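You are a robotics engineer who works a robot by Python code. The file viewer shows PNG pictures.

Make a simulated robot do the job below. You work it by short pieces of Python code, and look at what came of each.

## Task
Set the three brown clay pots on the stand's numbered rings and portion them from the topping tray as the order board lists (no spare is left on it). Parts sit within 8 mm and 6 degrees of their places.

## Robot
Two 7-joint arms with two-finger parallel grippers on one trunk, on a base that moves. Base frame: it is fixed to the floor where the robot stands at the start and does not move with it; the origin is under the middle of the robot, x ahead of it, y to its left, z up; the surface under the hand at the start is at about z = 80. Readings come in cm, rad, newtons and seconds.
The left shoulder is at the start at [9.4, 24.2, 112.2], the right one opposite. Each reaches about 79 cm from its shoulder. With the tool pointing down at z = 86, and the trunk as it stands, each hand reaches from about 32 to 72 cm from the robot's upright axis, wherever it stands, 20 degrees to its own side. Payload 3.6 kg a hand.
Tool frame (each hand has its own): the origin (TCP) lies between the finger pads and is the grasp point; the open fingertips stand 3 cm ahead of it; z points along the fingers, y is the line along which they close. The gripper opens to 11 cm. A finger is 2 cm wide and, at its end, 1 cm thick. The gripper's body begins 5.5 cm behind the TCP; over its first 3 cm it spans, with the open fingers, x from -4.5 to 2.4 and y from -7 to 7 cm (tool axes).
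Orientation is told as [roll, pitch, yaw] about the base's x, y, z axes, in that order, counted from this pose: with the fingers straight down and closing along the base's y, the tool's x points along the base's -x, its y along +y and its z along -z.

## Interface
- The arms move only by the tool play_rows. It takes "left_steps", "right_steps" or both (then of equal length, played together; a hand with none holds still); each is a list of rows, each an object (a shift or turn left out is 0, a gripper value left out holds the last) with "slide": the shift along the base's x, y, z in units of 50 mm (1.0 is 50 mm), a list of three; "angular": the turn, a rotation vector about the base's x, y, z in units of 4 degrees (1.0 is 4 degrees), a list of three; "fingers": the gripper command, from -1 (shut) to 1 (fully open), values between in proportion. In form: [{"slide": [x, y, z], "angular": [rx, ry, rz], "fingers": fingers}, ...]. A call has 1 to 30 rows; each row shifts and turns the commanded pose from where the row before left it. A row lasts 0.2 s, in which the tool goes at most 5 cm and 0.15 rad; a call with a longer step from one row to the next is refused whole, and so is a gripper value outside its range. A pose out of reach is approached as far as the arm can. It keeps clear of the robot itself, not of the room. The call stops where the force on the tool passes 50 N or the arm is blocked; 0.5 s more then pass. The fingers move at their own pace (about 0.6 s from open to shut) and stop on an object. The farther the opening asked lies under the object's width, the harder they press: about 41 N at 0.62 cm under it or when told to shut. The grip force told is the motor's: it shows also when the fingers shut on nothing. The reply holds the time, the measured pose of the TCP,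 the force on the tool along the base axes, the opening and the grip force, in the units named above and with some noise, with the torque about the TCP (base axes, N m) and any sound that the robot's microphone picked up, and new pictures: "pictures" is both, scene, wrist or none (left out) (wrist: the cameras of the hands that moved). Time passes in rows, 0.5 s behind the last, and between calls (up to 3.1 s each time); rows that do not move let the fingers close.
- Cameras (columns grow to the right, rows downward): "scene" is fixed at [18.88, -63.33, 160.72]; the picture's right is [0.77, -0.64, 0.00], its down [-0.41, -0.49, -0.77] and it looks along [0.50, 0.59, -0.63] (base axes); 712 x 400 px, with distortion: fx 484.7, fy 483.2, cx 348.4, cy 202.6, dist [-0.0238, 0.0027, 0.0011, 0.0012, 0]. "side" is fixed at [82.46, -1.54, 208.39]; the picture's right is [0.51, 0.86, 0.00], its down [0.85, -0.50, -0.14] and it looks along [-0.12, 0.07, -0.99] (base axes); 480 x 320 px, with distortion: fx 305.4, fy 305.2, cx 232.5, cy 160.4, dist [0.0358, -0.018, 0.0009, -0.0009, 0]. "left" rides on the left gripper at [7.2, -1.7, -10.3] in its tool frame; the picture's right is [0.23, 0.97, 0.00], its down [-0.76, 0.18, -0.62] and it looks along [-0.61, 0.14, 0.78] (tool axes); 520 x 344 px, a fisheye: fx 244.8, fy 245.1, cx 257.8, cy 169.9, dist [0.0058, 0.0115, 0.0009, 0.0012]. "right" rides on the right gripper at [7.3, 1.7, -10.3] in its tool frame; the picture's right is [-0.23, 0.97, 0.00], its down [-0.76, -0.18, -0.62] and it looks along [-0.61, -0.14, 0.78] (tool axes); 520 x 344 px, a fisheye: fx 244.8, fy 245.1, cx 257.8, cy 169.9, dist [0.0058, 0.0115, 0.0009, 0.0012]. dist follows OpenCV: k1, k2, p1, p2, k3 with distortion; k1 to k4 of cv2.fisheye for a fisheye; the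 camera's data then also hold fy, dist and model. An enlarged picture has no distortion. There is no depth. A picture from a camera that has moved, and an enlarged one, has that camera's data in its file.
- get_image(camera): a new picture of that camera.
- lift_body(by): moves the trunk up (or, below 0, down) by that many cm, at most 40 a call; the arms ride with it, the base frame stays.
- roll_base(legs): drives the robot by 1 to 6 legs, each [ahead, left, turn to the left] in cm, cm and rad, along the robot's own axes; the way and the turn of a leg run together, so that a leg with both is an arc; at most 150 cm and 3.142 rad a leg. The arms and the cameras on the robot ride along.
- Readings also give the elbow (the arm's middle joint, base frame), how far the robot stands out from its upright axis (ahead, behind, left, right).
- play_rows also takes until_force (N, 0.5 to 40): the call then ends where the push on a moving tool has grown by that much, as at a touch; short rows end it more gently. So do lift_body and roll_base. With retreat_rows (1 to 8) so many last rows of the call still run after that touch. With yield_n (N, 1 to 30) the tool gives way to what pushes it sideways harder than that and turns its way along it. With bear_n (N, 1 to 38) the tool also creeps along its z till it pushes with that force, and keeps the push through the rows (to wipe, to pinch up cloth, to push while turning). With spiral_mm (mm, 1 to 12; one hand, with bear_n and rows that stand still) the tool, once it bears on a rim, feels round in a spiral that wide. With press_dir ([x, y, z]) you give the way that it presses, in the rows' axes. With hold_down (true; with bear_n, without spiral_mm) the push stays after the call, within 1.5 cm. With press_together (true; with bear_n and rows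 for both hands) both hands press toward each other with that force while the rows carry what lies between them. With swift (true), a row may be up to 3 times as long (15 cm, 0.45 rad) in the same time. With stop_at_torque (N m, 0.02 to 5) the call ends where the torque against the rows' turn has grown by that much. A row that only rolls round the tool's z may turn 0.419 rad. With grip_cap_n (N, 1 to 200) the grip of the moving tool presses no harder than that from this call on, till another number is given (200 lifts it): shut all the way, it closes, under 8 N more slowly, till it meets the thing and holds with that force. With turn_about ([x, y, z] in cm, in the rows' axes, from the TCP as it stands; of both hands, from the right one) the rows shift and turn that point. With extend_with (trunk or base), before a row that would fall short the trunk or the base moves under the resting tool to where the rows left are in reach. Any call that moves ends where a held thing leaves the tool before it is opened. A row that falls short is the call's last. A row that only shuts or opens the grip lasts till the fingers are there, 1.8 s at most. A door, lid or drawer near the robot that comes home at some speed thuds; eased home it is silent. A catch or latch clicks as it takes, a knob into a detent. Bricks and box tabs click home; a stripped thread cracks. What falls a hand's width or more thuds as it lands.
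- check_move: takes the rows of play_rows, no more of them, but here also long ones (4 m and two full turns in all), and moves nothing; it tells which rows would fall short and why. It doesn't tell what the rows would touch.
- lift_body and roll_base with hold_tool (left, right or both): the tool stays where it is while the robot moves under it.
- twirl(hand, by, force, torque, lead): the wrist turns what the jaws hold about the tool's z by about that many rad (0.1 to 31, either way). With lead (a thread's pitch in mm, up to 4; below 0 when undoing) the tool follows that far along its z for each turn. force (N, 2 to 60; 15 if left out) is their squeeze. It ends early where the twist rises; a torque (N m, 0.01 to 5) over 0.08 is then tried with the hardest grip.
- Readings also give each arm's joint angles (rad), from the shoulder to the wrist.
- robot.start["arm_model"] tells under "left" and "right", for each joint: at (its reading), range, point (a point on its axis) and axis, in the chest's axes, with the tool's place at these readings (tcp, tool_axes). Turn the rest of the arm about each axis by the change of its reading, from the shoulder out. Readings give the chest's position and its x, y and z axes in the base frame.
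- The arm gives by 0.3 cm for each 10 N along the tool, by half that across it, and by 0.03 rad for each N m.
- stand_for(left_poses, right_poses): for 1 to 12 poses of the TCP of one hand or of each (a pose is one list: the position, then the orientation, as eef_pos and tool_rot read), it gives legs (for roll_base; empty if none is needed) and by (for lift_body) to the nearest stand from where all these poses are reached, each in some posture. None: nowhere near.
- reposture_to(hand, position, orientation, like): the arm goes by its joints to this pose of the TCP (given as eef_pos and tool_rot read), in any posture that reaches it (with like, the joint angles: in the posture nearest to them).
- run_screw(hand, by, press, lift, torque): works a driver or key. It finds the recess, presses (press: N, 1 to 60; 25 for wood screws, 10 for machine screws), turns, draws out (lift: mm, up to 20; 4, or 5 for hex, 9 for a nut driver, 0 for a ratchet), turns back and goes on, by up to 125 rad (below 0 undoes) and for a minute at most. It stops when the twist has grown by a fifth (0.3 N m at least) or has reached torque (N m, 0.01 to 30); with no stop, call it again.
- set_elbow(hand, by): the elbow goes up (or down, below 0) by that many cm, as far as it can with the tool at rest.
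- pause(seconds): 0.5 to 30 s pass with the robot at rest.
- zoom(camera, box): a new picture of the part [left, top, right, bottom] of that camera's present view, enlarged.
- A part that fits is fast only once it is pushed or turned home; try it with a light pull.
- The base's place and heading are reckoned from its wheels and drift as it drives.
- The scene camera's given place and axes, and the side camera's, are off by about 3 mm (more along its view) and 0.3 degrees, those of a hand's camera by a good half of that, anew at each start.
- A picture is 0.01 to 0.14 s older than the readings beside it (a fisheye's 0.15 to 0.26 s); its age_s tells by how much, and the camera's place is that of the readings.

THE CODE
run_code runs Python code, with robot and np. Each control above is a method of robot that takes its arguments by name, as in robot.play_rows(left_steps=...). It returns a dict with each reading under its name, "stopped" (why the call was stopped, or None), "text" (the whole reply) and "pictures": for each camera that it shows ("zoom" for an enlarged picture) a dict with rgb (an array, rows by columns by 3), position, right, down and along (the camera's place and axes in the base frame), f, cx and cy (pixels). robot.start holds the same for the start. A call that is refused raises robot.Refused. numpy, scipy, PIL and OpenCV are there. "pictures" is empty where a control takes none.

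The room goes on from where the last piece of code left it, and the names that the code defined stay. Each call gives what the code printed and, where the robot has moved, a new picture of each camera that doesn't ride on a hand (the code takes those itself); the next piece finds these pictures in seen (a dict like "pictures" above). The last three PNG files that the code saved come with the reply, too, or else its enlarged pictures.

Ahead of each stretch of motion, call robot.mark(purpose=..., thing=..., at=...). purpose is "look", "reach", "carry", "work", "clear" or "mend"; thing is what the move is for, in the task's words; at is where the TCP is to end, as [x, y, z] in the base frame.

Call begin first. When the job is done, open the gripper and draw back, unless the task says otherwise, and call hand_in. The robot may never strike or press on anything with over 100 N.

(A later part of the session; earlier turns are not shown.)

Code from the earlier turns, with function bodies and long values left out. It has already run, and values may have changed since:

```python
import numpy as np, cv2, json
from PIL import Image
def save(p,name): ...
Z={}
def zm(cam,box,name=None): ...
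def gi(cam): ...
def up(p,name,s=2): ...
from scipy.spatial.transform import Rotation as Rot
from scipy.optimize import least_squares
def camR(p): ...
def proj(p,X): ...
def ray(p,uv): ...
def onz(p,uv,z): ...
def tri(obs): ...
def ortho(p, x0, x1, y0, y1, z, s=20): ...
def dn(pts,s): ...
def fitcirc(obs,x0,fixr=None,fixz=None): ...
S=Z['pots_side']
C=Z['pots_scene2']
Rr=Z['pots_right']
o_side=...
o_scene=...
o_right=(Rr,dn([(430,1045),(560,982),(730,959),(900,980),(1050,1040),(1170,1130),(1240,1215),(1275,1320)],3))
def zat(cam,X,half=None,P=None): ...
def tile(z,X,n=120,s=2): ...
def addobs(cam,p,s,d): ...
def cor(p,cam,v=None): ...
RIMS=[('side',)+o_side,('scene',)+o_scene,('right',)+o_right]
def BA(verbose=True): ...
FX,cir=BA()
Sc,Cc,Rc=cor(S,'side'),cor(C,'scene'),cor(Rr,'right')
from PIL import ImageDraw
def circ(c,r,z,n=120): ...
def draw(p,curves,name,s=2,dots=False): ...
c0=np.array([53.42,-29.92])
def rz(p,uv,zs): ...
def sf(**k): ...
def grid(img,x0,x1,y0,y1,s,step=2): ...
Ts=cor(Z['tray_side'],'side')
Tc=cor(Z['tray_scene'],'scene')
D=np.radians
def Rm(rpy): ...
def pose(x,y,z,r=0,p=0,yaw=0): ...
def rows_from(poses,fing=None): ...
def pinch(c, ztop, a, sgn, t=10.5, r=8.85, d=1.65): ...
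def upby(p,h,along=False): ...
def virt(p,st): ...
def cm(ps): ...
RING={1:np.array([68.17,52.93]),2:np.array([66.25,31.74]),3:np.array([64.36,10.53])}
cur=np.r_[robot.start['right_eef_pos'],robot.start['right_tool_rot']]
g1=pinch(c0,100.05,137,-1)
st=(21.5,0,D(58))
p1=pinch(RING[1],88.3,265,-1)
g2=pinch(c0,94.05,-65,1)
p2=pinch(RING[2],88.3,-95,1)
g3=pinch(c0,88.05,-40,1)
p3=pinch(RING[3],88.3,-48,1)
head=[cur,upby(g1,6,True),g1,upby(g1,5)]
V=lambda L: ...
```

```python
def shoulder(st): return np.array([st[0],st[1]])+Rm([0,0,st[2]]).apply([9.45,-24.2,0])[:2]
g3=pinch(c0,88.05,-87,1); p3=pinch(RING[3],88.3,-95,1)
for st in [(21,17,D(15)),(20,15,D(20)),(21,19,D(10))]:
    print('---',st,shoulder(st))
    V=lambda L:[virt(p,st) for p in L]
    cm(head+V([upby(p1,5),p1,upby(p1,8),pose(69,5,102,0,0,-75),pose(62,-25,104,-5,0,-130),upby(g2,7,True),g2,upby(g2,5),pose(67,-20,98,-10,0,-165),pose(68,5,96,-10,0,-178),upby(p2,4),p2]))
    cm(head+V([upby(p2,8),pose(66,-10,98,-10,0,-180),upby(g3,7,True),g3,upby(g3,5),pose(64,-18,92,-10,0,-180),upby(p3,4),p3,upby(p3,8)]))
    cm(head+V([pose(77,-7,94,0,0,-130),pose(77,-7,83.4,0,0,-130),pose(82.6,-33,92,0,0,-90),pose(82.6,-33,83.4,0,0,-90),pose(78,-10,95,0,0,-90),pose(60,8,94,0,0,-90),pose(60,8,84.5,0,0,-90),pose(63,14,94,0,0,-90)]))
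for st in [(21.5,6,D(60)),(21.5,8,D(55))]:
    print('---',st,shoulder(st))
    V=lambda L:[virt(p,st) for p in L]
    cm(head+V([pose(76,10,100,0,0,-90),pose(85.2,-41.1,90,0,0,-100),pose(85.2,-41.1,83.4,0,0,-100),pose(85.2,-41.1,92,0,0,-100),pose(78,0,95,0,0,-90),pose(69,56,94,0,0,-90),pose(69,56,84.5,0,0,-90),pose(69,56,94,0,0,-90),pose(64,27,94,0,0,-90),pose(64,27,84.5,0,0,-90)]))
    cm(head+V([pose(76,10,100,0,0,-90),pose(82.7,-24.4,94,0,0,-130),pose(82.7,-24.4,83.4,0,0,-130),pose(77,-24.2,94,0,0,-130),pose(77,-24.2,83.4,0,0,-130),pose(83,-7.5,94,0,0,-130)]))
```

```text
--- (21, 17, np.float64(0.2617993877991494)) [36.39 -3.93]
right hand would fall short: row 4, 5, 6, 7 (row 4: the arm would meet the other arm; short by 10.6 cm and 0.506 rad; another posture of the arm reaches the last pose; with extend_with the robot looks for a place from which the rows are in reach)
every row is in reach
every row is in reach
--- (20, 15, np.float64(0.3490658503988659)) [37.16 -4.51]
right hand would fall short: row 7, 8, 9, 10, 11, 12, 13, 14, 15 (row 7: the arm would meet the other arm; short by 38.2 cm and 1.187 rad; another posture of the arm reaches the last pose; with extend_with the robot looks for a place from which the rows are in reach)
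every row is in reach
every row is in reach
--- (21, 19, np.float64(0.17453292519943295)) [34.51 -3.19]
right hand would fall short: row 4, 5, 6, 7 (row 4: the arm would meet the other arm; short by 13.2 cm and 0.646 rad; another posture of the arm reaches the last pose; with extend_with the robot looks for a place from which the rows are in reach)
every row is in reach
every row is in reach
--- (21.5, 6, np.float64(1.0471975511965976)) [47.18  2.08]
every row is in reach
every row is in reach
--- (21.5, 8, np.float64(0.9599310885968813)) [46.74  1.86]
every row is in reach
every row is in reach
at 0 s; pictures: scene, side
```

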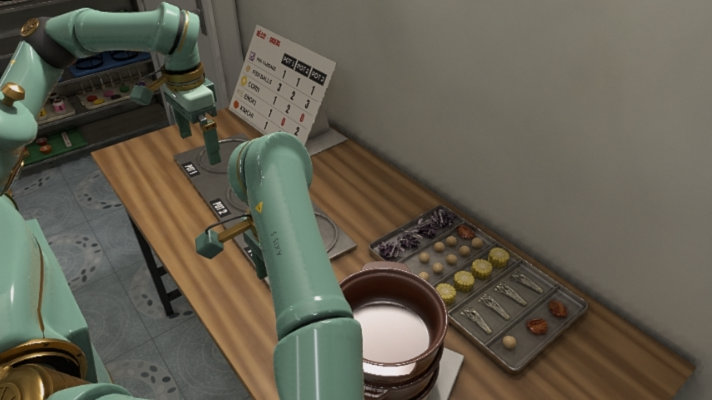

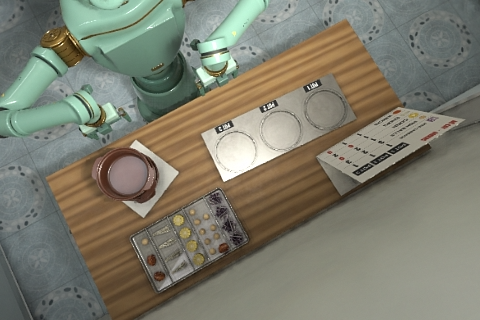

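```python
LAST={'r':robot.start}
YAW={'right':0.0,'left':0.0}
def here(hand='right'):
    r=LAST['r']; p=np.r_[r[hand+'_eef_pos'],r[hand+'_tool_rot']].astype(float)
    p[5]+=2*np.pi*np.round((YAW[hand]-p[5])/(2*np.pi)); return p
def traj(wps,rad=6,vmax=23,wmax=0.68,amax=55,vlim=None,n=None):
    W=[np.array(w,float) for w in wps]; K=vmax/wmax
    rads=rad if hasattr(rad,'__len__') else [rad]*(len(W)-2)
    pts=[W[0]]
    def lin(a,b):
        m=max(2,int(max(np.linalg.norm((b-a)[:3]),K*np.abs((b-a)[3:]).max())/0.1)); return [a+(b-a)*t for t in np.linspace(0,1,m)[1:]]
    for i in range(1,len(W)-1):
        a,b,c=W[i-1],W[i],W[i+1]; r=rads[i-1]; r=r if hasattr(r,'__len__') else (r,r)
        f1=min(r[0]/max(np.linalg.norm((b-a)[:3]),1e-6),0.5 if i>1 else 0.95); f2=min(r[1]/max(np.linalg.norm((c-b)[:3]),1e-6),0.5 if i<len(W)-2 else 0.95)
        s=b+(a-b)*f1; e=b+(c-b)*f2; pts+=lin(pts[-1],s)
        pts+=[(1-t)**2*s+2*t*(1-t)*b+t*t*e for t in np.linspace(0,1,120)[1:]]
    pts+=lin(pts[-1],W[-1]); P=np.array(pts)
    d=np.diff(P,axis=0); ds=np.maximum(np.linalg.norm(d[:,:3],axis=1),K*np.linalg.norm(d[:,3:],axis=1))
    keep=np.r_[True,ds>1e-6]; P=P[keep]; ds=ds[ds>1e-6]
    v=np.full(len(P),float(vmax))
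    if vlim is not None: v=np.minimum(v,[vlim(p) for p in P])
    v[0]=v[-1]=0
    for i in range(1,len(v)): v[i]=min(v[i],np.sqrt(v[i-1]**2+2*amax*ds[i-1]))
    for i in range(len(v)-2,-1,-1): v[i]=min(v[i],np.sqrt(v[i+1]**2+2*amax*ds[i]))
    t=np.r_[0,np.cumsum(2*ds/np.maximum(v[1:]+v[:-1],1e-3))]
    N=max(n or 0,int(np.ceil(t[-1]/0.2))); ts=np.linspace(0,t[-1],N+1)
    return np.array([np.interp(ts,t,P[:,k]) for k in range(6)]).T
def fw(w): return float(np.clip(w/5.5-1,-1,1))
def rep(r,hand='right'):
    LAST['r']=r; p=here(hand)
    print('t=%.1f'%r['clock'],'stop',r['stopped'],'pos',p[:3],'rpy',np.degrees(p[3:]),'F',np.array(r[hand+'_contact_force']),'T',np.array(r[hand+'_torque']),'w',r[hand+'_width'],'g',r[hand+'_gripper_force'])
    for l in r['text'].split('\n'):
        if any(k in l.lower() for k in ['sound','heard','short','micro']): print('  ',l)
def play(T,width=None,left=None,extra=None,**kw):
    f=None
    if width is not None: f=[None if w is None else fw(w) for w in width] if hasattr(width,'__len__') else [fw(width)]+[None]*(len(T)-2)
    rows=rows_from(T,f)+(extra or []); lrows=rows_from(left) if left is not None else None
    for i in range(0,len(rows),30):
        a=dict(right_steps=rows[i:i+30]); 
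        if lrows is not None: a['left_steps']=lrows[i:i+30]
        r=robot.play_rows(**a,**kw); YAW['right']=T[min(i+30,len(T)-1)][5]; rep(r)
        if r['stopped']: break
    return r
def chk(T,left=None):
    idx=np.unique(np.linspace(0,len(T)-1,min(len(T),31)).round().astype(int)); a=dict(right_steps=rows_from(T[idx]))
    if left is not None: a['left_steps']=rows_from(left[idx])
    t=robot.check_move(**a)['text']; ok='short' not in t
    if not ok: print(t)
    return ok
g1=pinch(c0,100.05,-43,1); pre1=upby(g1,7,True)
T=traj([here(),pre1]); TL=traj([here('left'),pose(35,40,114.5,0,0,10)],n=len(T)-1)
print(len(T),len(TL),g1[:3],pre1[:3],chk(T,TL))
stA=(21,17,D(15))
p1=pinch(RING[1],88.3,-95,1)
T2=traj([here(),pre1,g1,upby(g1,5),pose(57,-12,103,-10.5,0,-160),virt(upby(p1,8),stA)],rad=0.1); TL2=traj([here('left'),pose(35,40,114.5,0,0,10)],n=12); TL2=np.r_[TL2,np.repeat(TL2[-1:],len(T2)-len(TL2),0)]
print(len(T2),chk(T2,TL2),virt(upby(p1,8),stA))
```

```text
left hand would fall short: row 6, 8, 10, 12, 15, 17 (row 6: joint 5 at its end (1 is at the shoulder); short by 1.8 cm and 0.017 rad; another posture of the arm reaches the last pose; with extend_with the robot looks for a place from which the rows are in reach)
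21 21 [ 59.89 -35.96  98.4 ] [ 60.83 -36.83 105.28] False
left hand would fall short: row 4, 5, 6, 7, 8, 9, 10, 11, 12, 13, 14, 15, 16, 17, 18, 19, 20, 21, 22, 23, 24, 25, 26, 27, 28, 29, 30 (row 4: joint 5 at its end (1 is at the shoulder); short by 5.2 cm and 0.035 rad; another posture of the arm reaches the last pose; with extend_with the robot looks for a place from which the rows are in reach)
35 False [51.84 14.18 94.65 -0.18  0.   -3.49]
at 0 s; pictures: scene, side
```

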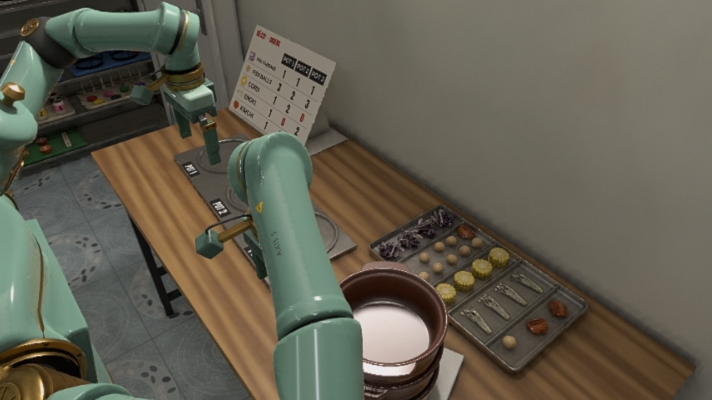

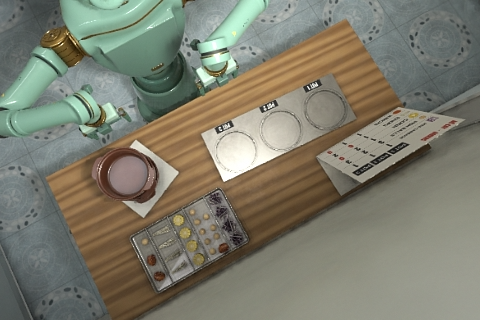

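```python
for tgt in [pose(42,42,108,0,0,10),pose(40,42,104,0,0,0),pose(44,40,114.5,0,0,0),pose(36,42,102,0,0,0),pose(40,42,110,0,-15,0),pose(40,42,110,15,0,0),pose(40,42,110,-15,0,0),pose(40,42,110,0,15,0)]:
    TL=traj([here('left'),tgt],n=20)
    print(tgt[:3],np.degrees(tgt[3:]),robot.check_move(left_steps=rows_from(TL))['text'][:150])
```

```text
[ 42.  42. 108.] [ 0.  0. 10.] every row is in reach
[ 40.  42. 104.] [0. 0. 0.] every row is in reach
[ 44.   40.  114.5] [0. 0. 0.] every row is in reach
[ 36.  42. 102.] [0. 0. 0.] every row is in reach
[ 40.  42. 110.] [  0. -15.   0.] every row is in reach
[ 40.  42. 110.] [15.  0.  0.] every row is in reach
[ 40.  42. 110.] [-15.   0.   0.] left hand would fall short: row 17 (row 17: joint 1, 5 at its end (1 is at the shoulder); short by 1.5 cm and 0.017 rad; another posture of the arm re
[ 40.  42. 110.] [ 0. 15.  0.] left hand would fall short: row 4, 6, 7, 8, 9, 11, 13, 14, 15, 17 (row 4: joint 5 at its end (1 is at the shoulder); short by 0.6 cm and 0.017 rad; an
at 0 s; pictures: scene, side
```

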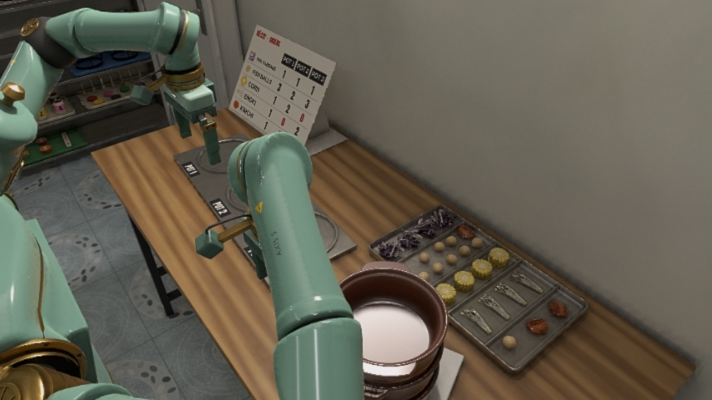

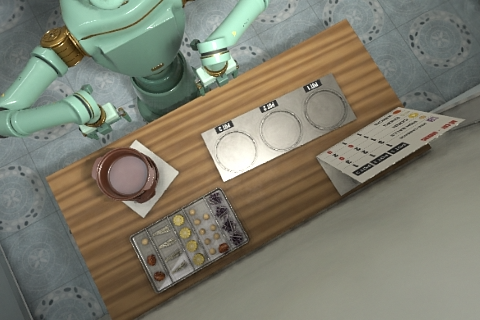

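```python
LP=pose(40,42,107,0,0,0)
T=traj([here(),pre1]); TL=traj([here('left'),LP],n=len(T)-1)
TL2=np.r_[TL,np.repeat(TL[-1:],len(T2)-len(TL),0)]
print(chk(T,TL),chk(T2,TL2))
robot.mark(purpose='reach',thing='top brown clay pot',at=[float(v) for v in g1[:3]])
r=play(T,width=4.0,left=TL)
print(r['text'])
H=gi('right'); up(H,'a.png')
z=zm('right',[160,20,380,200]); Z['h1']=z; up(z,'b.png')
```

```text
True True
t=5.2 stop None pos [ 60.89 -36.61 105.37] rpy [ -10.54   -0.29 -132.87] F [ 0.5 -0.3  0. ] T [-0.01  0.02  0.01] w 3.95 g 0.1
clock: 5.2
left_eef_pos: [40.16, 42.05, 107.03]
left_tool_rot: [0.001, 0.002, 0.0]
left_contact_force: [0.4, -1.3, -0.2]
left_torque: [0.02, 0.03, 0.01]
left_width: 11.01
left_gripper_force: 0.1
left_joint angles: [2.433, 1.419, -1.833, 1.97, 2.742, -2.419, 1.504]
left_elbow: [15.71, 54.49, 116.66]
right_eef_pos: [60.89, -36.61, 105.37]
right_tool_rot: [-0.184, -0.005, -2.319]
right_contact_force: [0.5, -0.3, 0.0]
right_torque: [-0.01, 0.02, 0.01]
right_width: 3.95
right_gripper_force: 0.1
right_joint angles: [1.97, 0.66, -1.527, 0.829, -2.36, 2.449, -1.552]
right_elbow: [35.4, -40.79, 117.87]
left joints allow a turn about the tool's z of: [4.538, -1.571]
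right joints allow a turn about the tool's z of: [4.712, -1.571]
trunk travel left (down, up): [-23.9, 52.4]
robot x, y, heading: [-0.06, 0.24, -0.001]
stands out: [71.3, 27.0, 61.2, 47.8]
chest position: [7.46, 0.01, 112.97]
chest axes: [[0.9787, 0.0, -0.2051], [0.0, 1.0, 0.0], [0.2051, 0.0, 0.9787]]
at 5 s; pictures: scene, side, a.png, b.png
```

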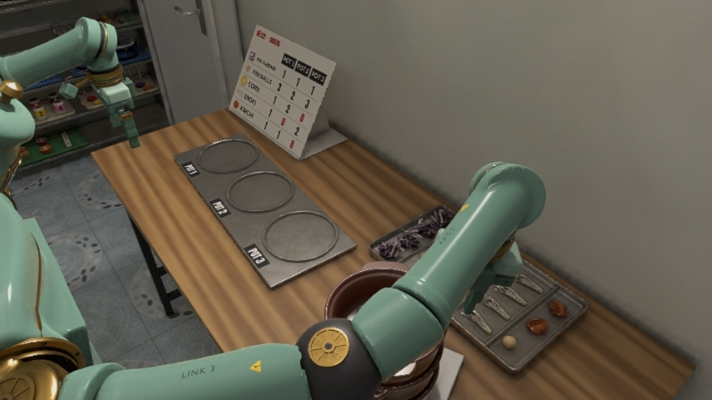

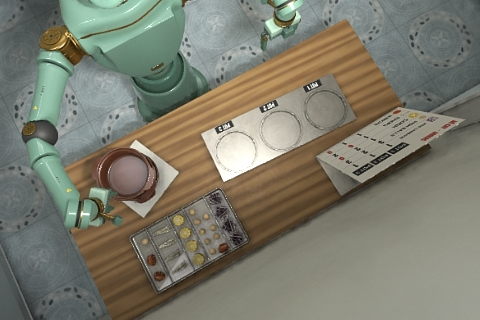

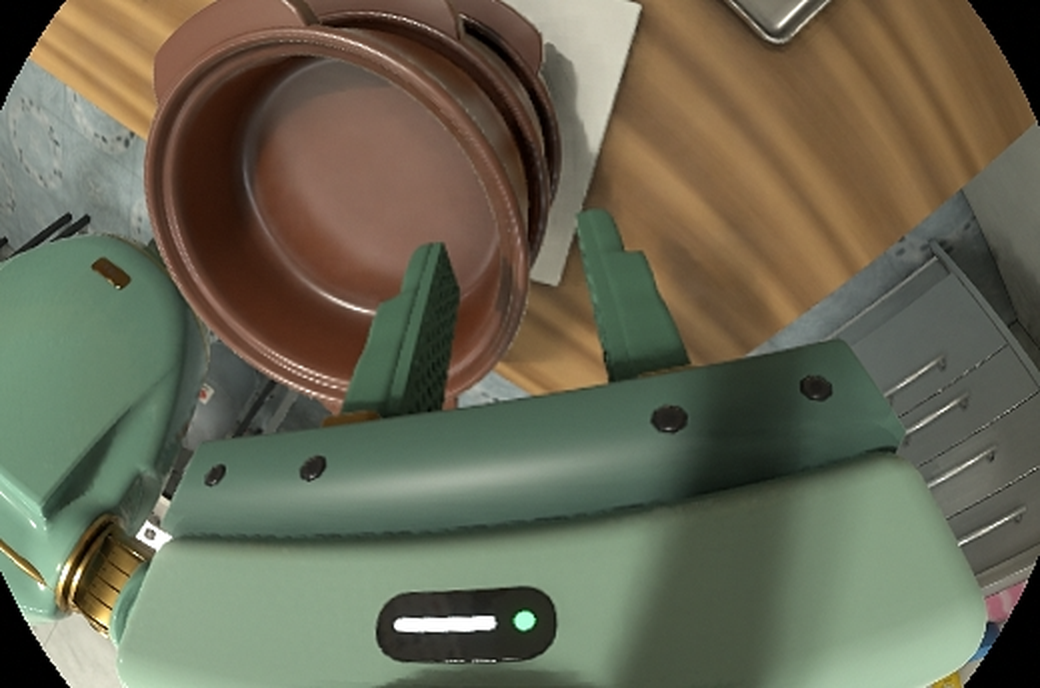

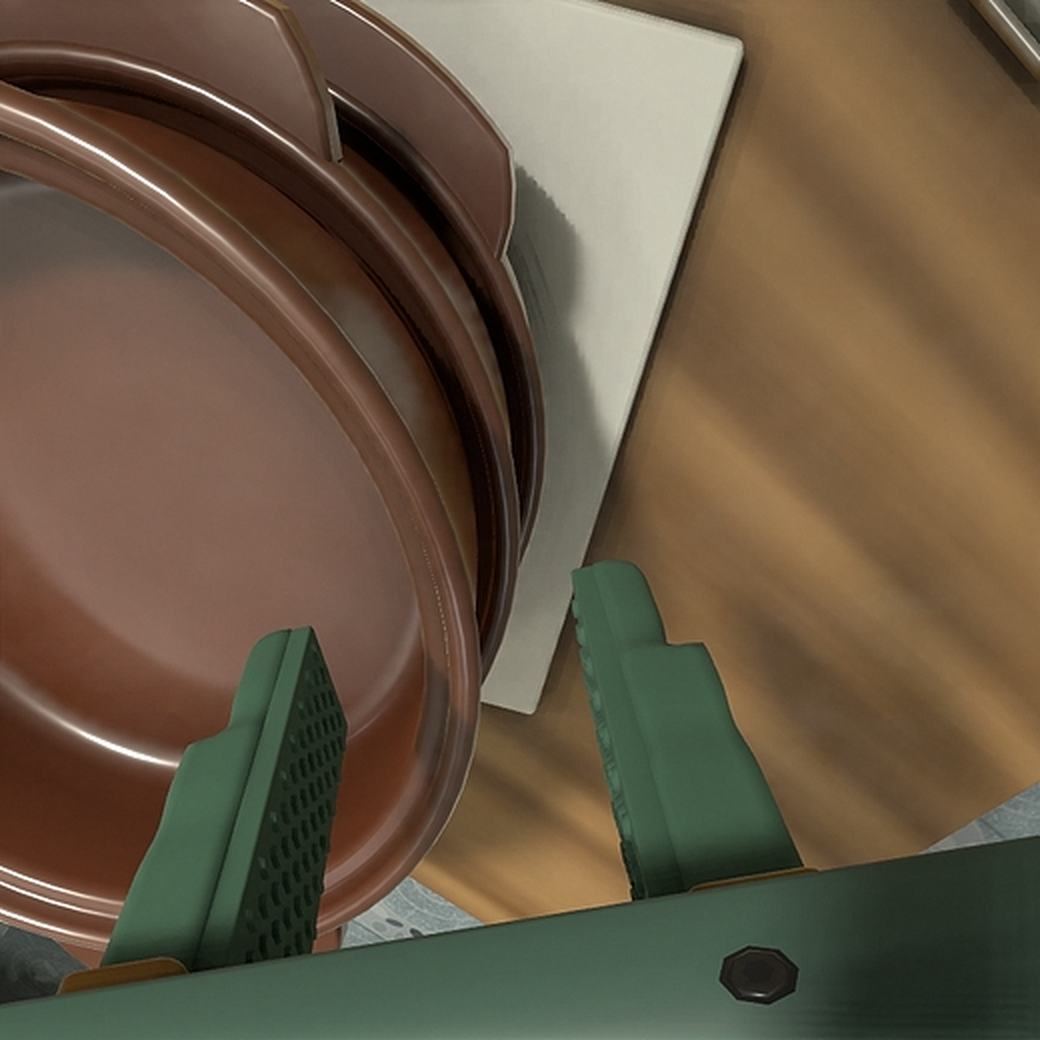

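```python
Hc=cor(H,'right'); h1=cor(Z['h1'],'right')
oh=(H,dn([(146,190),(160,108),(200,57),(250,33),(320,27),(170,272),(215,338),(280,388),(500,355),(527,290)],2))
oh1=(Z['h1'],dn([(60,103),(200,190),(330,320),(420,460),(470,590),(481,700),(462,790),(415,872)],2))
print(fitcirc([(Hc,oh[1]),(h1,oh1[1])],[53,-30,100,9.5],fixr=9.56))
print(fitcirc([(Hc,oh[1]),(h1,oh1[1]),(Sc,o_side[1]),(Cc,o_scene[1]),(Rc,o_right[1])],[53,-30,100,9.5]))
print(onz(h1,dn([(743,42),(533,714)],2),80.56),FX['m3'],onz(Rc,dn((239,835),3),80.56))
Z['h1t']=zm('right',[330,0,450,20]); up(Z['h1t'],'a.png')
Z['stand_scene2']=zm('scene',[165,125,365,295]); up(Z['stand_scene2'],'b.png')
Z['l1']=zm('left',[120,40,330,190]); up(Z['l1'],'c.png')
```

```text
(array([ 53.35, -29.8 , 100.37,   9.5 ]), array([-0.16, -0.16, -0.1 , -0.07,  0.07, -0.14,  0.18,  0.3 , -0.32,
       -0.1 ,  0.17,  0.18,  0.12,  0.06,  0.06,  0.02, -0.06, -0.08]))
(array([ 53.3 , -29.88, 100.2 ,   9.57]), array([ 0.09,  0.03,  0.04,  0.01,  0.1 ,  0.14,  0.44,  0.51, -0.37,
       -0.18,  0.18,  0.17,  0.08, -0.  , -0.02, -0.06, -0.13, -0.12,
       -0.14, -0.18, -0.17, -0.16, -0.17, -0.07, -0.15, -0.02,  0.16,
       -0.18, -0.05,  0.06,  0.07,  0.16, -0.38, -0.21, -0.22, -0.18,
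       -0.1 ,  0.01, -0.03,  0.1 ,  0.32,  0.21,  0.09,  0.02, -0.07,
        0.1 ,  0.14,  0.12,  0.05, -0.03,  0.01, -0.02]))
[[ 68.62 -35.95  80.56]
 [ 46.85 -45.09  80.56]] [ 68.72 -36.24  80.57] [[ 47.19 -45.3   80.56]]
at 5 s; pictures: a.png, b.png, c.png
```

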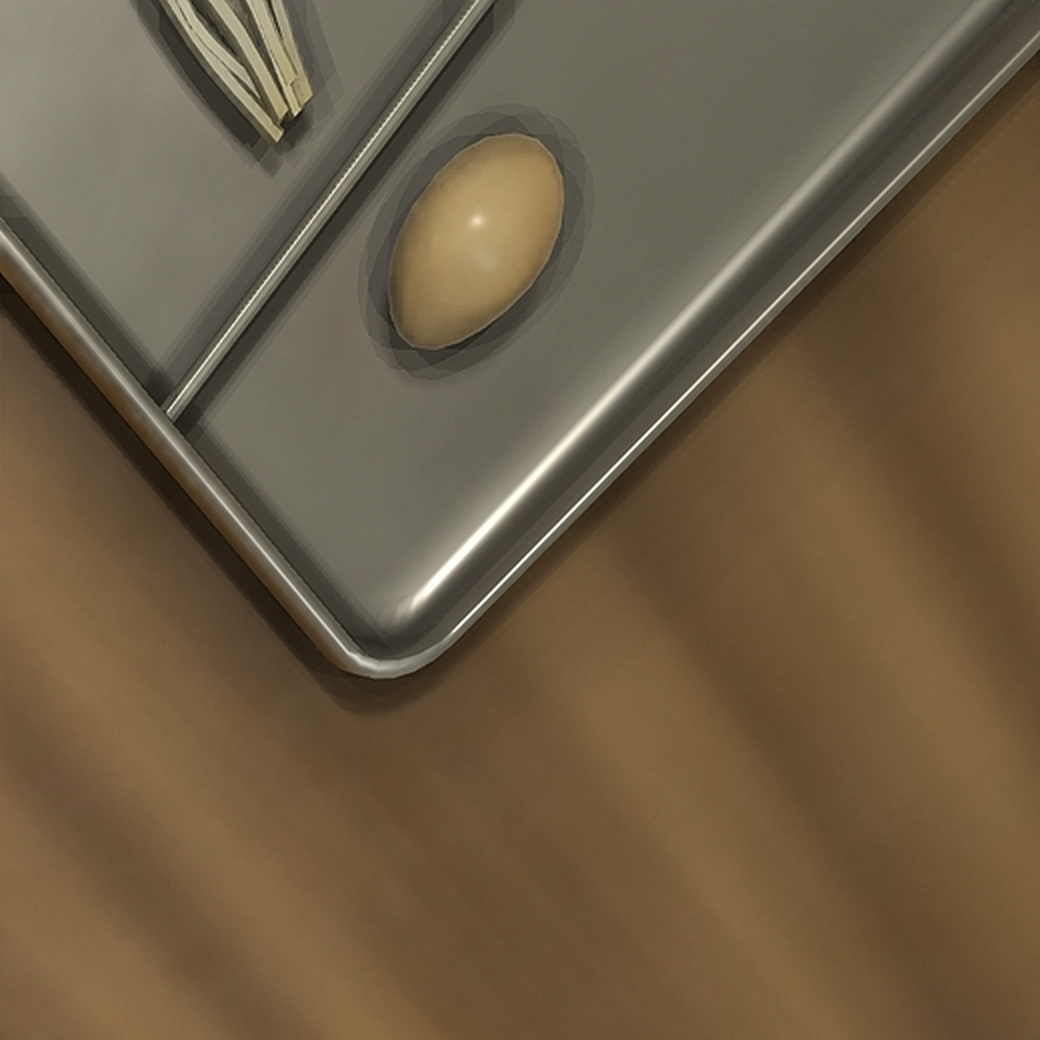

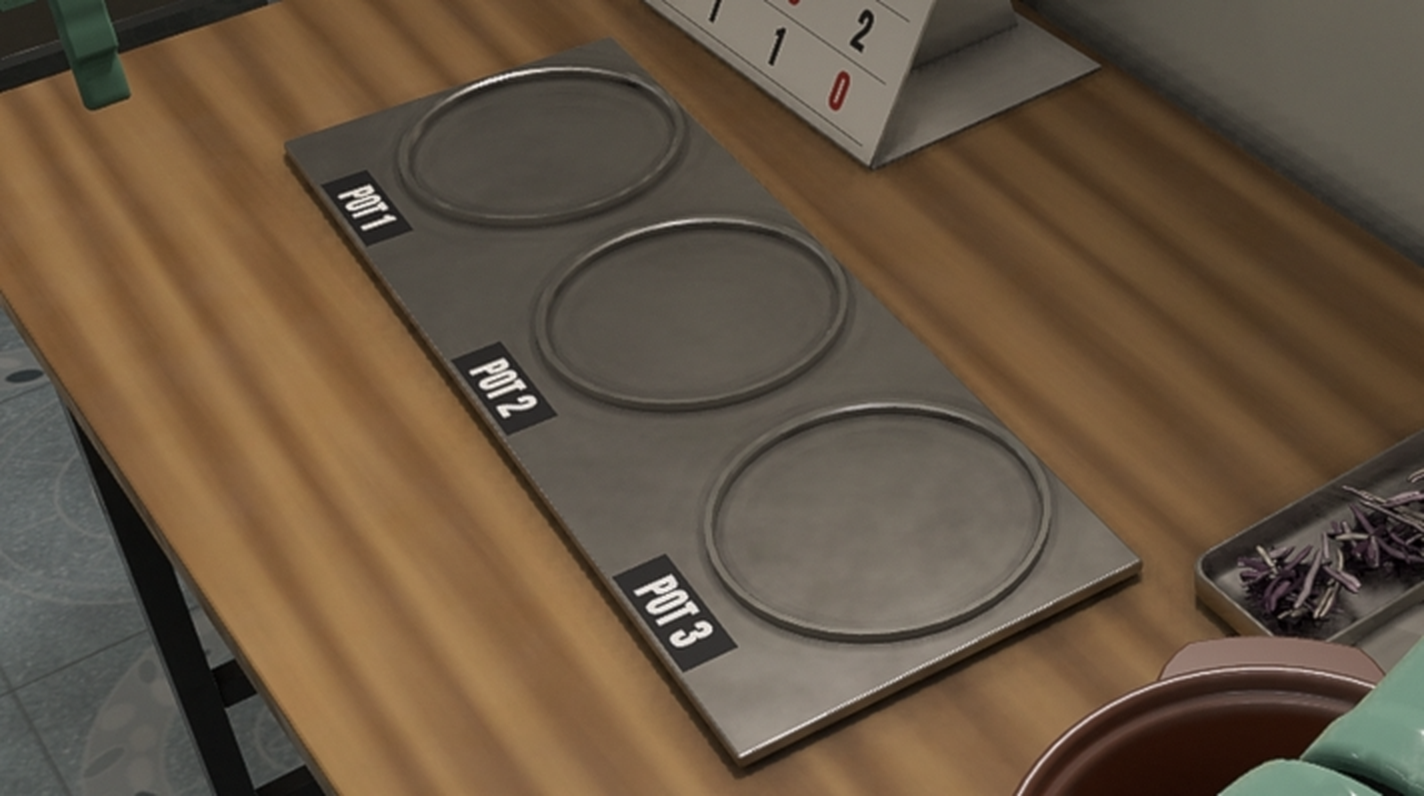

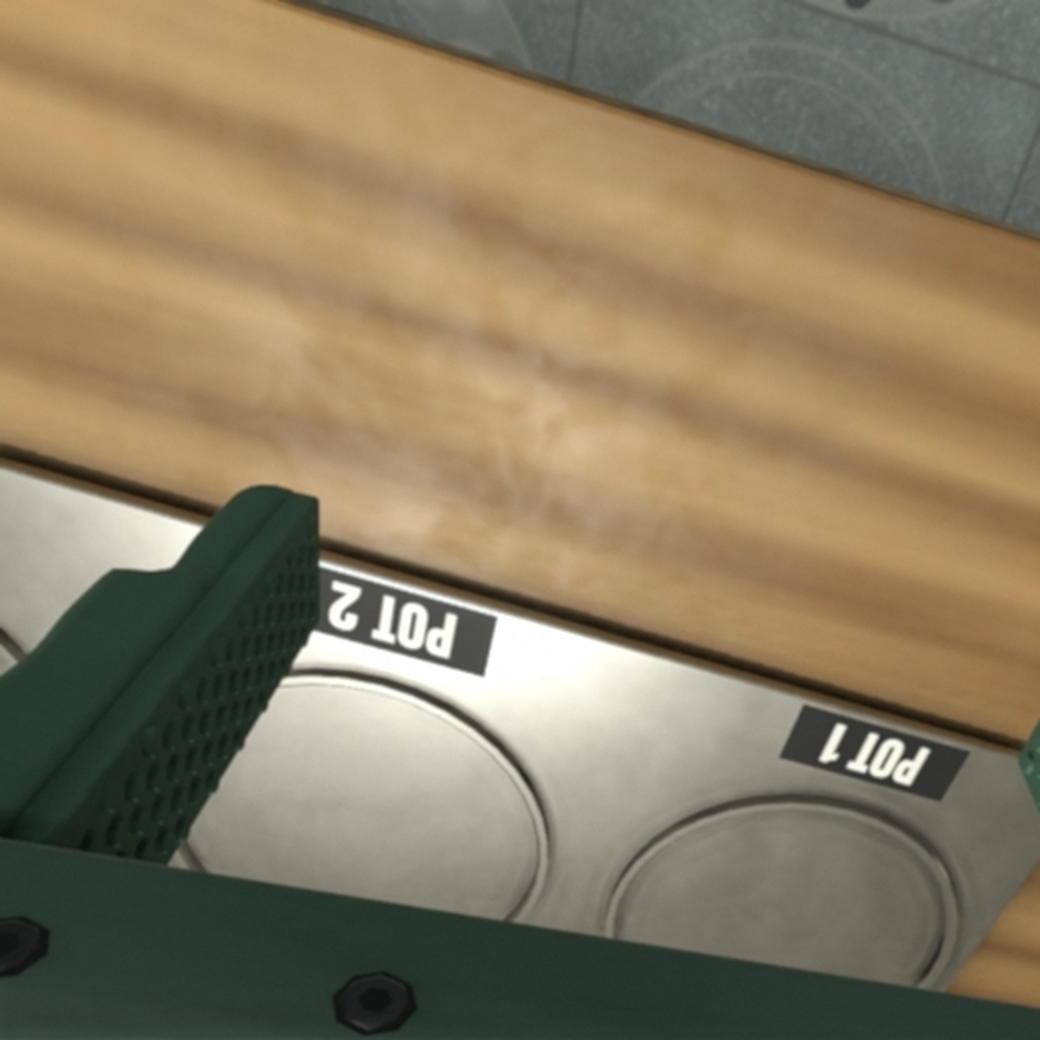

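```python
addobs('right',Z['h1'],2,dict(m3=(743,42),m0=(533,714)))
addobs('right',Rr,3,dict(m0=(239,835)))
addobs('right',Z['h1t'],2,dict(b9=(474,246)))
addobs('scene',Z['stand_scene2'],2,dict(s3n=(741,757),s3f=(1140,563),l3b=(612,575),l3c=(667,554),l3d=(738,646),l3a=(681,672),l2b=(451,361),l2c=(501,341),l2d=(558,414),l2a=(507,436)))
addobs('left',Z['l1'],2,dict(l2b=(497,617),l2c=(484,675),l1a=(803,705),l1b=(969,753),l1c=(941,801),l1d=(780,757)))
RIMS+= [('right',)+oh1]
FX,cir=BA(); print(cir)
for k in ['b2','b8','b9','c1','c4','m0','m1','m2','m3','s1n','s1f','s3n','s3f']: print(k,FX[k])
R0m=np.diag([-1.,1,-1])
def toolpts(p,pts): return p[:3]+Rm(p[3:]).apply(np.array(pts,float)@R0m.T)
print((proj(cor(Z['h1'],'right'),toolpts(here(),[[1,-1.975,3],[-1,-1.975,3],[1,1.975,3]]))+.5)*2-.5)
print(fitcirc([(cor(H,'right'),oh[1][[0,1,2,3,4,5,9]]),(cor(Z['h1'],'right'),oh1[1])],[53,-30,100,9.5],fixr=9.56))
```

```text
side s1n [-1.94 -0.02]
left s1n [0.72 1.1 ]
scene l3a [ 1.1  -0.06]
side [ 0.01 -0.    0.03  0.03 -0.04  0.   -0.14 -0.1   0.01 -0.08 -0.01 -0.02
 -0.05 -0.03]
scene [-0.19  0.01  0.01  0.04  0.05  0.06 -0.07 -0.01  0.15 -0.   -0.1  -0.12]
right [-0.04  0.11  0.13  0.11  0.03 -0.03  0.02  0.01]
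right [ 0.04  0.04 -0.01 -0.04  0.    0.03  0.03  0.12]
side [-0.02  0.09  0.26] [0.14 0.18 0.03]
scene [-0.42  0.16  0.53] [-0.36  0.35  0.08]
left [-0.01 -0.   -0.06] [-0.04  0.01  0.08]
right [0.06 0.15 0.01] [-0.01 -0.04  0.12]
[ 53.41 -29.8  100.07   9.55]
b2 [ 81.35 -13.82  81.44]
b8 [ 94.42 -18.34  81.44]
b9 [ 77.3  -39.83  81.43]
c1 [ 76.78 -24.04  82.67]
c4 [ 94.27 -24.56  82.68]
m0 [ 47.12 -45.06  80.86]
m1 [ 38.19 -23.52  80.83]
m2 [ 59.68 -14.57  80.83]
m3 [ 68.67 -36.02  80.86]
s1n [55.33 63.63 81.02]
s1f [78.03 61.93 81.04]
s3n [50.03  1.45 81.01]
s3f [72.57 -0.53 80.99]
[[305.51 615.99]
 [343.37 721.86]
 [556.3  561.98]]
(array([ 53.39, -29.85, 100.23,   9.5 ]), array([ 0.  , -0.08, -0.08, -0.1 ,  0.01,  0.1 , -0.11,  0.1 ,  0.11,
        0.05, -0.  ,  0.02,  0.01, -0.04, -0.  ]))
at 5 s; pictures: none, as the robot has not moved
```

```python
c0=np.array([53.40,-29.83])
g1=pinch(c0,100.3,-43,1)
T=traj([here(),g1],vmax=10)
r=play(T,extra=[{'fingers':-1.0},{}])
print(r['right_elbow'])
z=zm('right',[160,20,380,200]); Z['h2']=z; up(z,'a.png')
```

```text
t=7.3 stop None pos [ 59.8  -35.82  98.39] rpy [  -9.68    0.   -133.1 ] F [-2.1  3.8  0.4] T [-0.46 -0.28 -0.13] w 0.77 g 41.0
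[34.06, -43.49, 112.62]
at 7 s; pictures: scene, side, a.png
```

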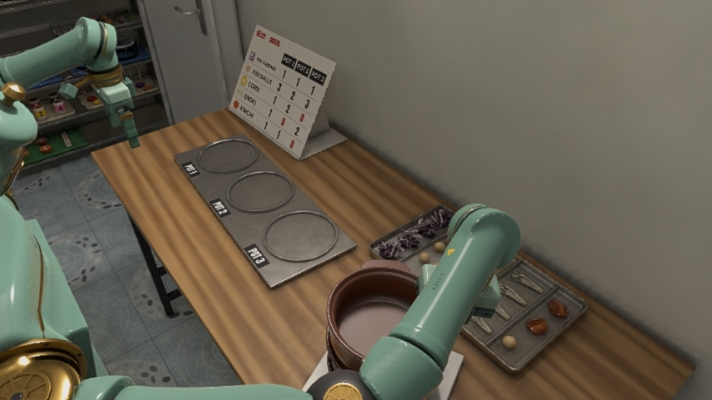

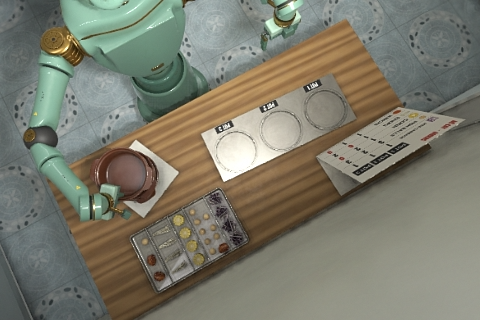

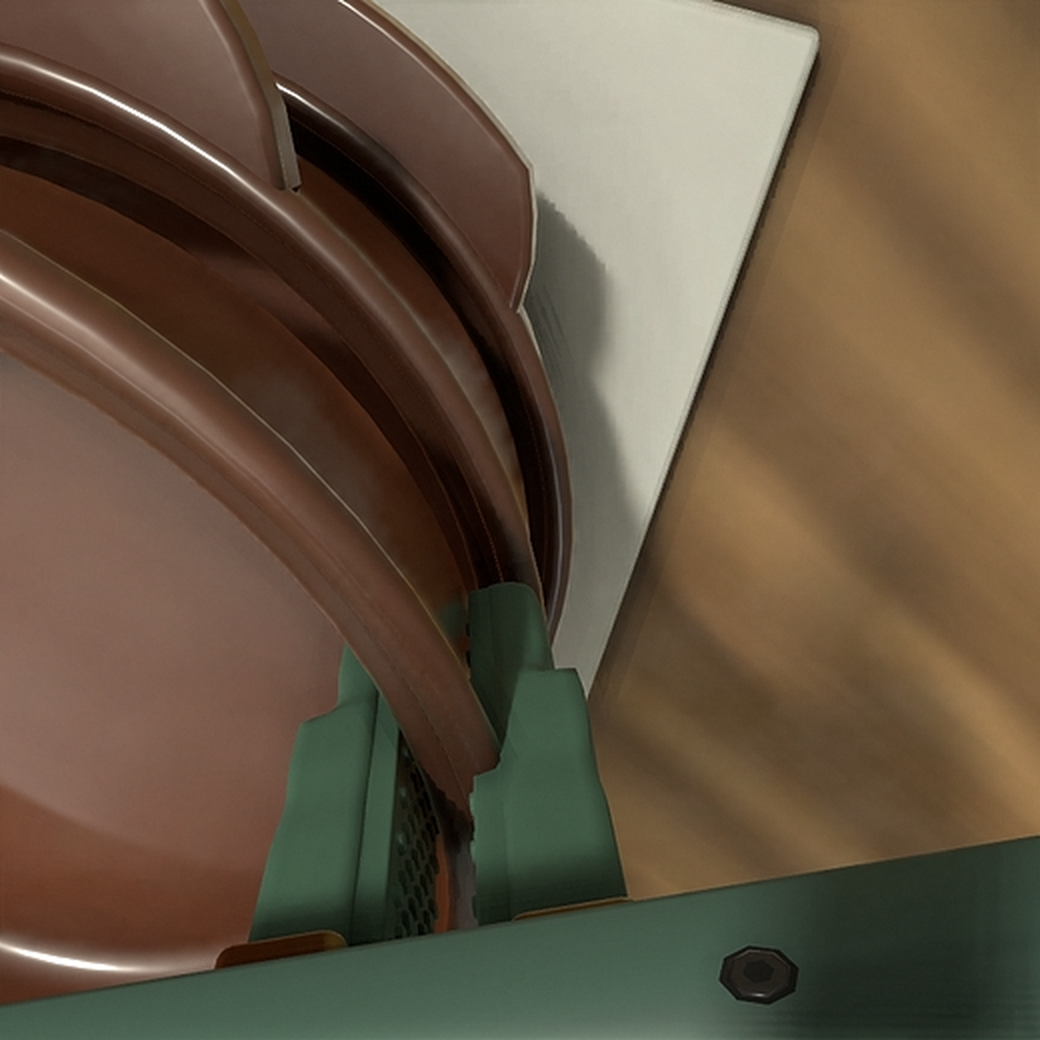

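```python
Z['s2']=zm('side',[85,140,170,205]); up(Z['s2'],'a.png',3)
Z['c2']=zm('scene',[310,250,460,390]); up(Z['c2'],'b.png',2)
H2=gi('right'); up(H2,'c.png',3)
```

```text
at 7 s; pictures: a.png, b.png, c.png
```

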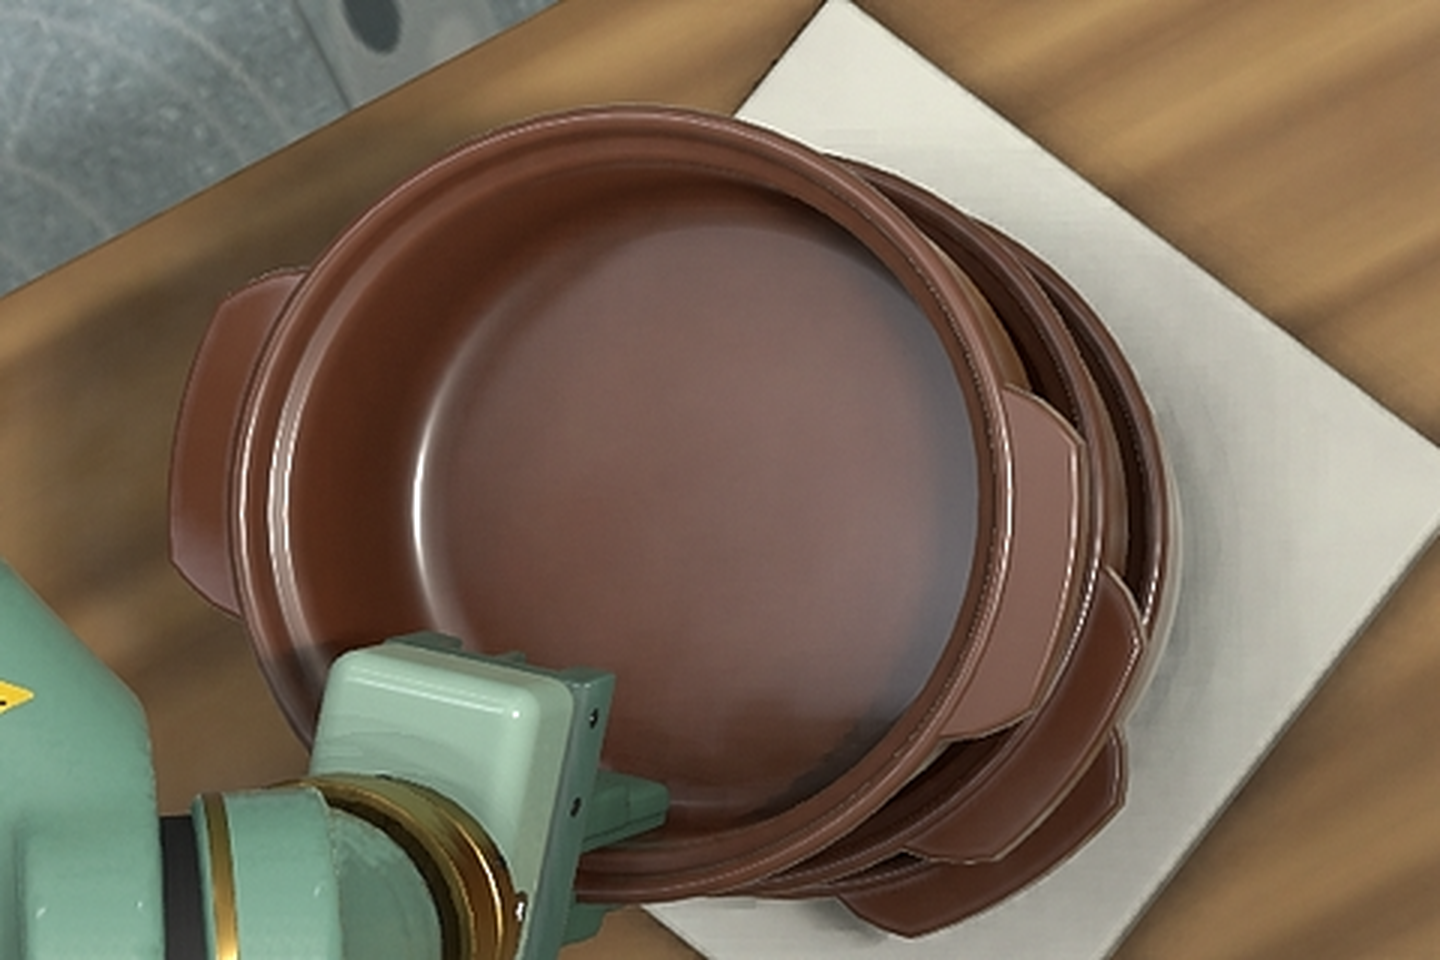

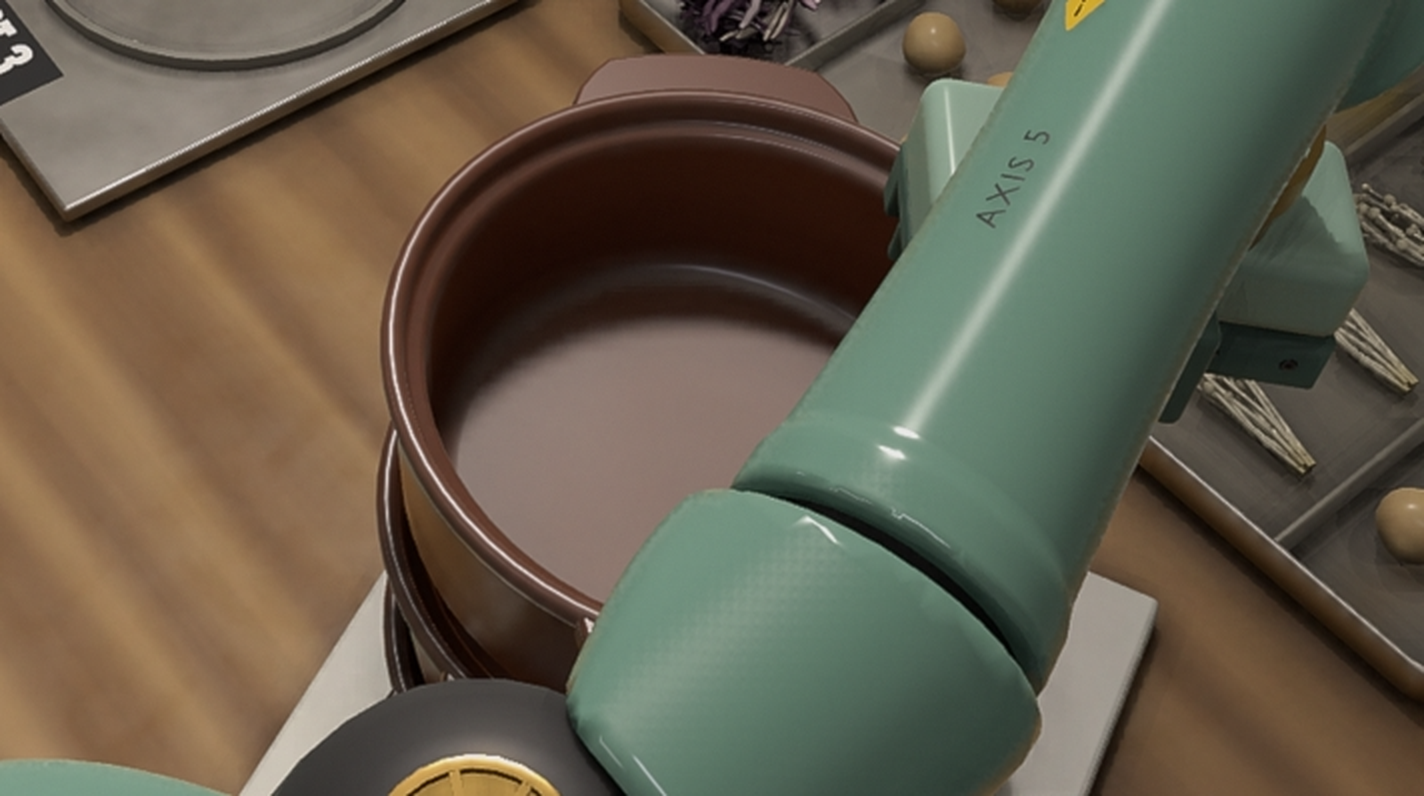

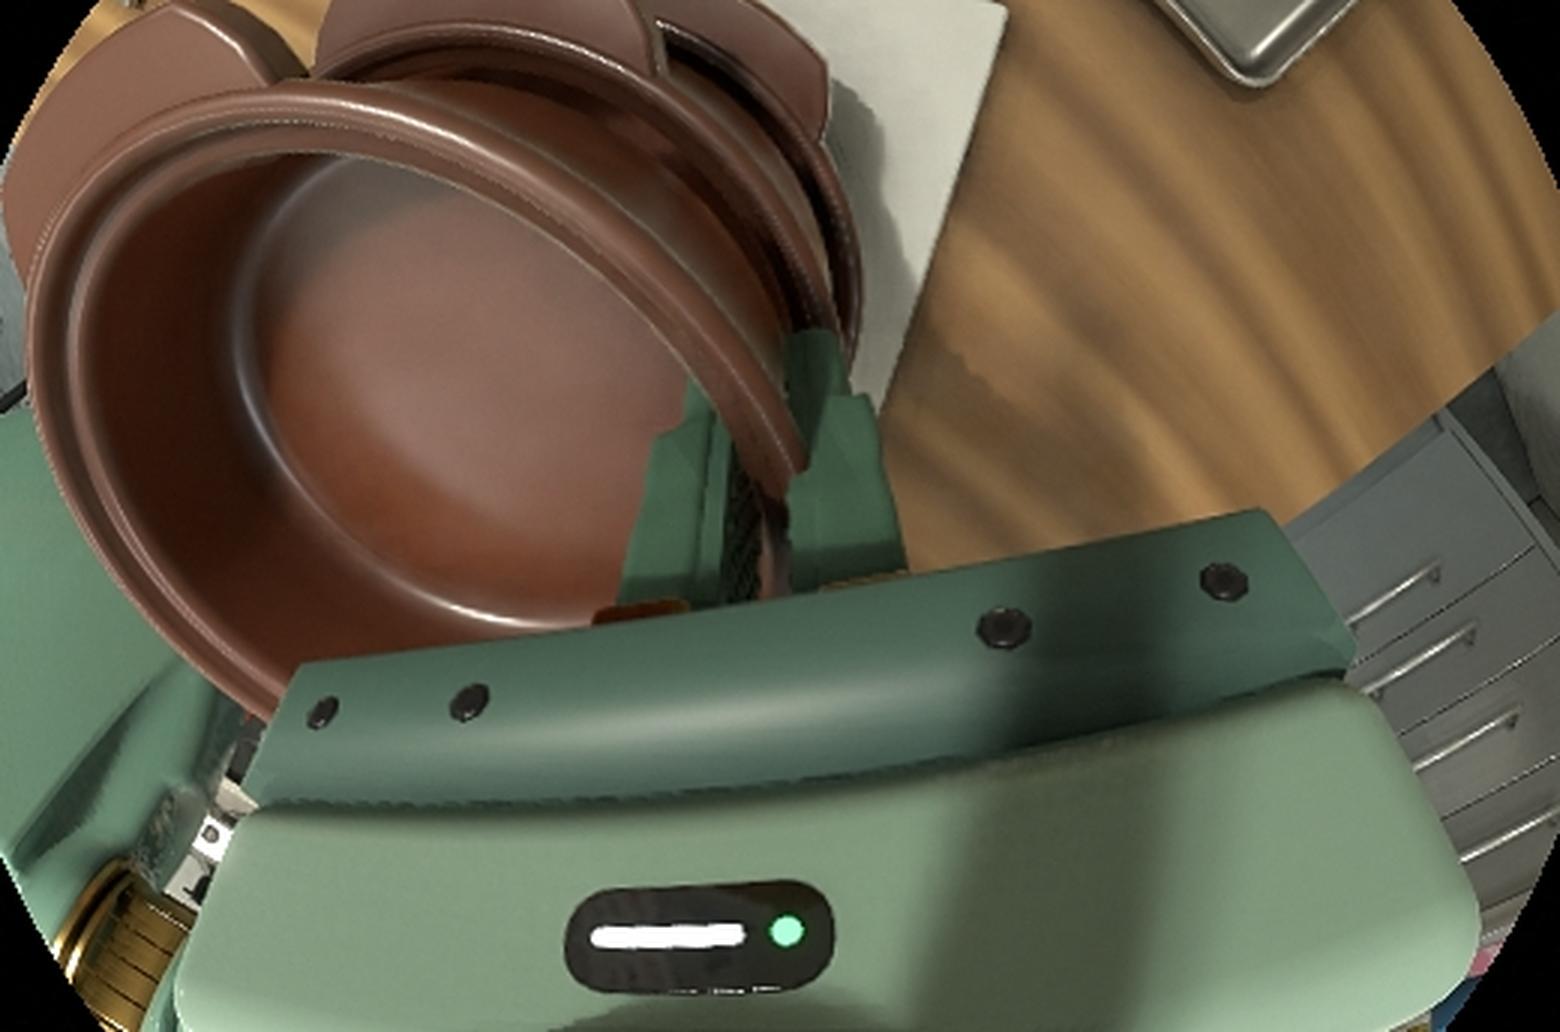

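```python
def fit3(obs,c,r=9.55,free_r=False):
    def res(v):
        n=np.array([v[3],v[4],1.]); n/=np.linalg.norm(n); out=[]
        for p,uv in obs:
            d=ray(p,uv); t=((v[:3]-p['position'])@n)/(d@n); P=p['position']+d*t[:,None]
            out+=list(np.linalg.norm(P-v[:3],axis=1)-(v[5] if free_r else r))
        return out
    s=least_squares(res,np.r_[c,0,0,r],loss='soft_l1',f_scale=.1); v=s.x
    print('centre',v[:3],'tilt %.1f toward %.0f'%(np.degrees(np.arctan(np.hypot(v[3],v[4]))),np.degrees(np.arctan2(v[4],v[3]))),'r',round(v[5],2),'rms',np.std(res(v)).round(3)); return v
oa=(cor(Z['s2'],'side'),dn([(630,102),(735,118),(825,155),(480,133),(380,197),(307,268),(243,615),(310,748),(230,480),(1005,385),(945,742),(640,903),(740,892)],3))
ob=(cor(Z['c2'],'scene'),dn([(575,105),(700,88),(858,124),(480,158),(410,240),(381,340),(396,428),(460,540),(570,622)],2))
oc=(cor(Z['h2'],'right'),dn([(0,228),(120,305),(250,408),(360,520),(440,635)],2))
od=(cor(H2,'right'),dn([(400,90),(280,84),(150,128),(60,215),(27,340),(48,460),(120,590),(215,690)],3))
v=fit3([oa,ob,oc,od],[53.4,-29.8,100.5]); v=fit3([oa,ob],[53.4,-29.8,100.5]); v0=fit3([(cor(S,'side'),o_side[1]),(cor(C,'scene'),o_scene[1]),(cor(Z['h1'],'right'),oh1[1])],[53.4,-29.8,100.5])
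v=fit3([oa,ob,oc,od],[53.4,-29.8,100.5])
def intool(v,p):
    R=Rm(p[3:]); n=np.array([v[3],v[4],1.]); n/=np.linalg.norm(n); return R.inv().apply(v[:3]-p[:3]),R.inv().apply(n)
ct,nt=intool(v,here()); print(ct,nt,np.degrees(np.arctan2(nt[1],nt[2])),np.degrees(np.arctan2(nt[0],nt[2])))
```

```text
centre [ 53.46 -30.32 100.67] tilt 6.9 toward -45 r 9.55 rms 0.107
centre [ 53.44 -30.33 100.59] tilt 5.0 toward -54 r 9.55 rms 0.069
centre [ 53.43 -29.81 100.11] tilt 0.2 toward 7 r 9.55 rms 0.063
centre [ 53.46 -30.32 100.67] tilt 6.9 toward -45 r 9.55 rms 0.107
[ 0.32 -8.65  0.84] [ 0.   -0.05  1.  ] -2.8337752782784844 0.283705461399105
at 7 s; pictures: none, as the robot has not moved
```

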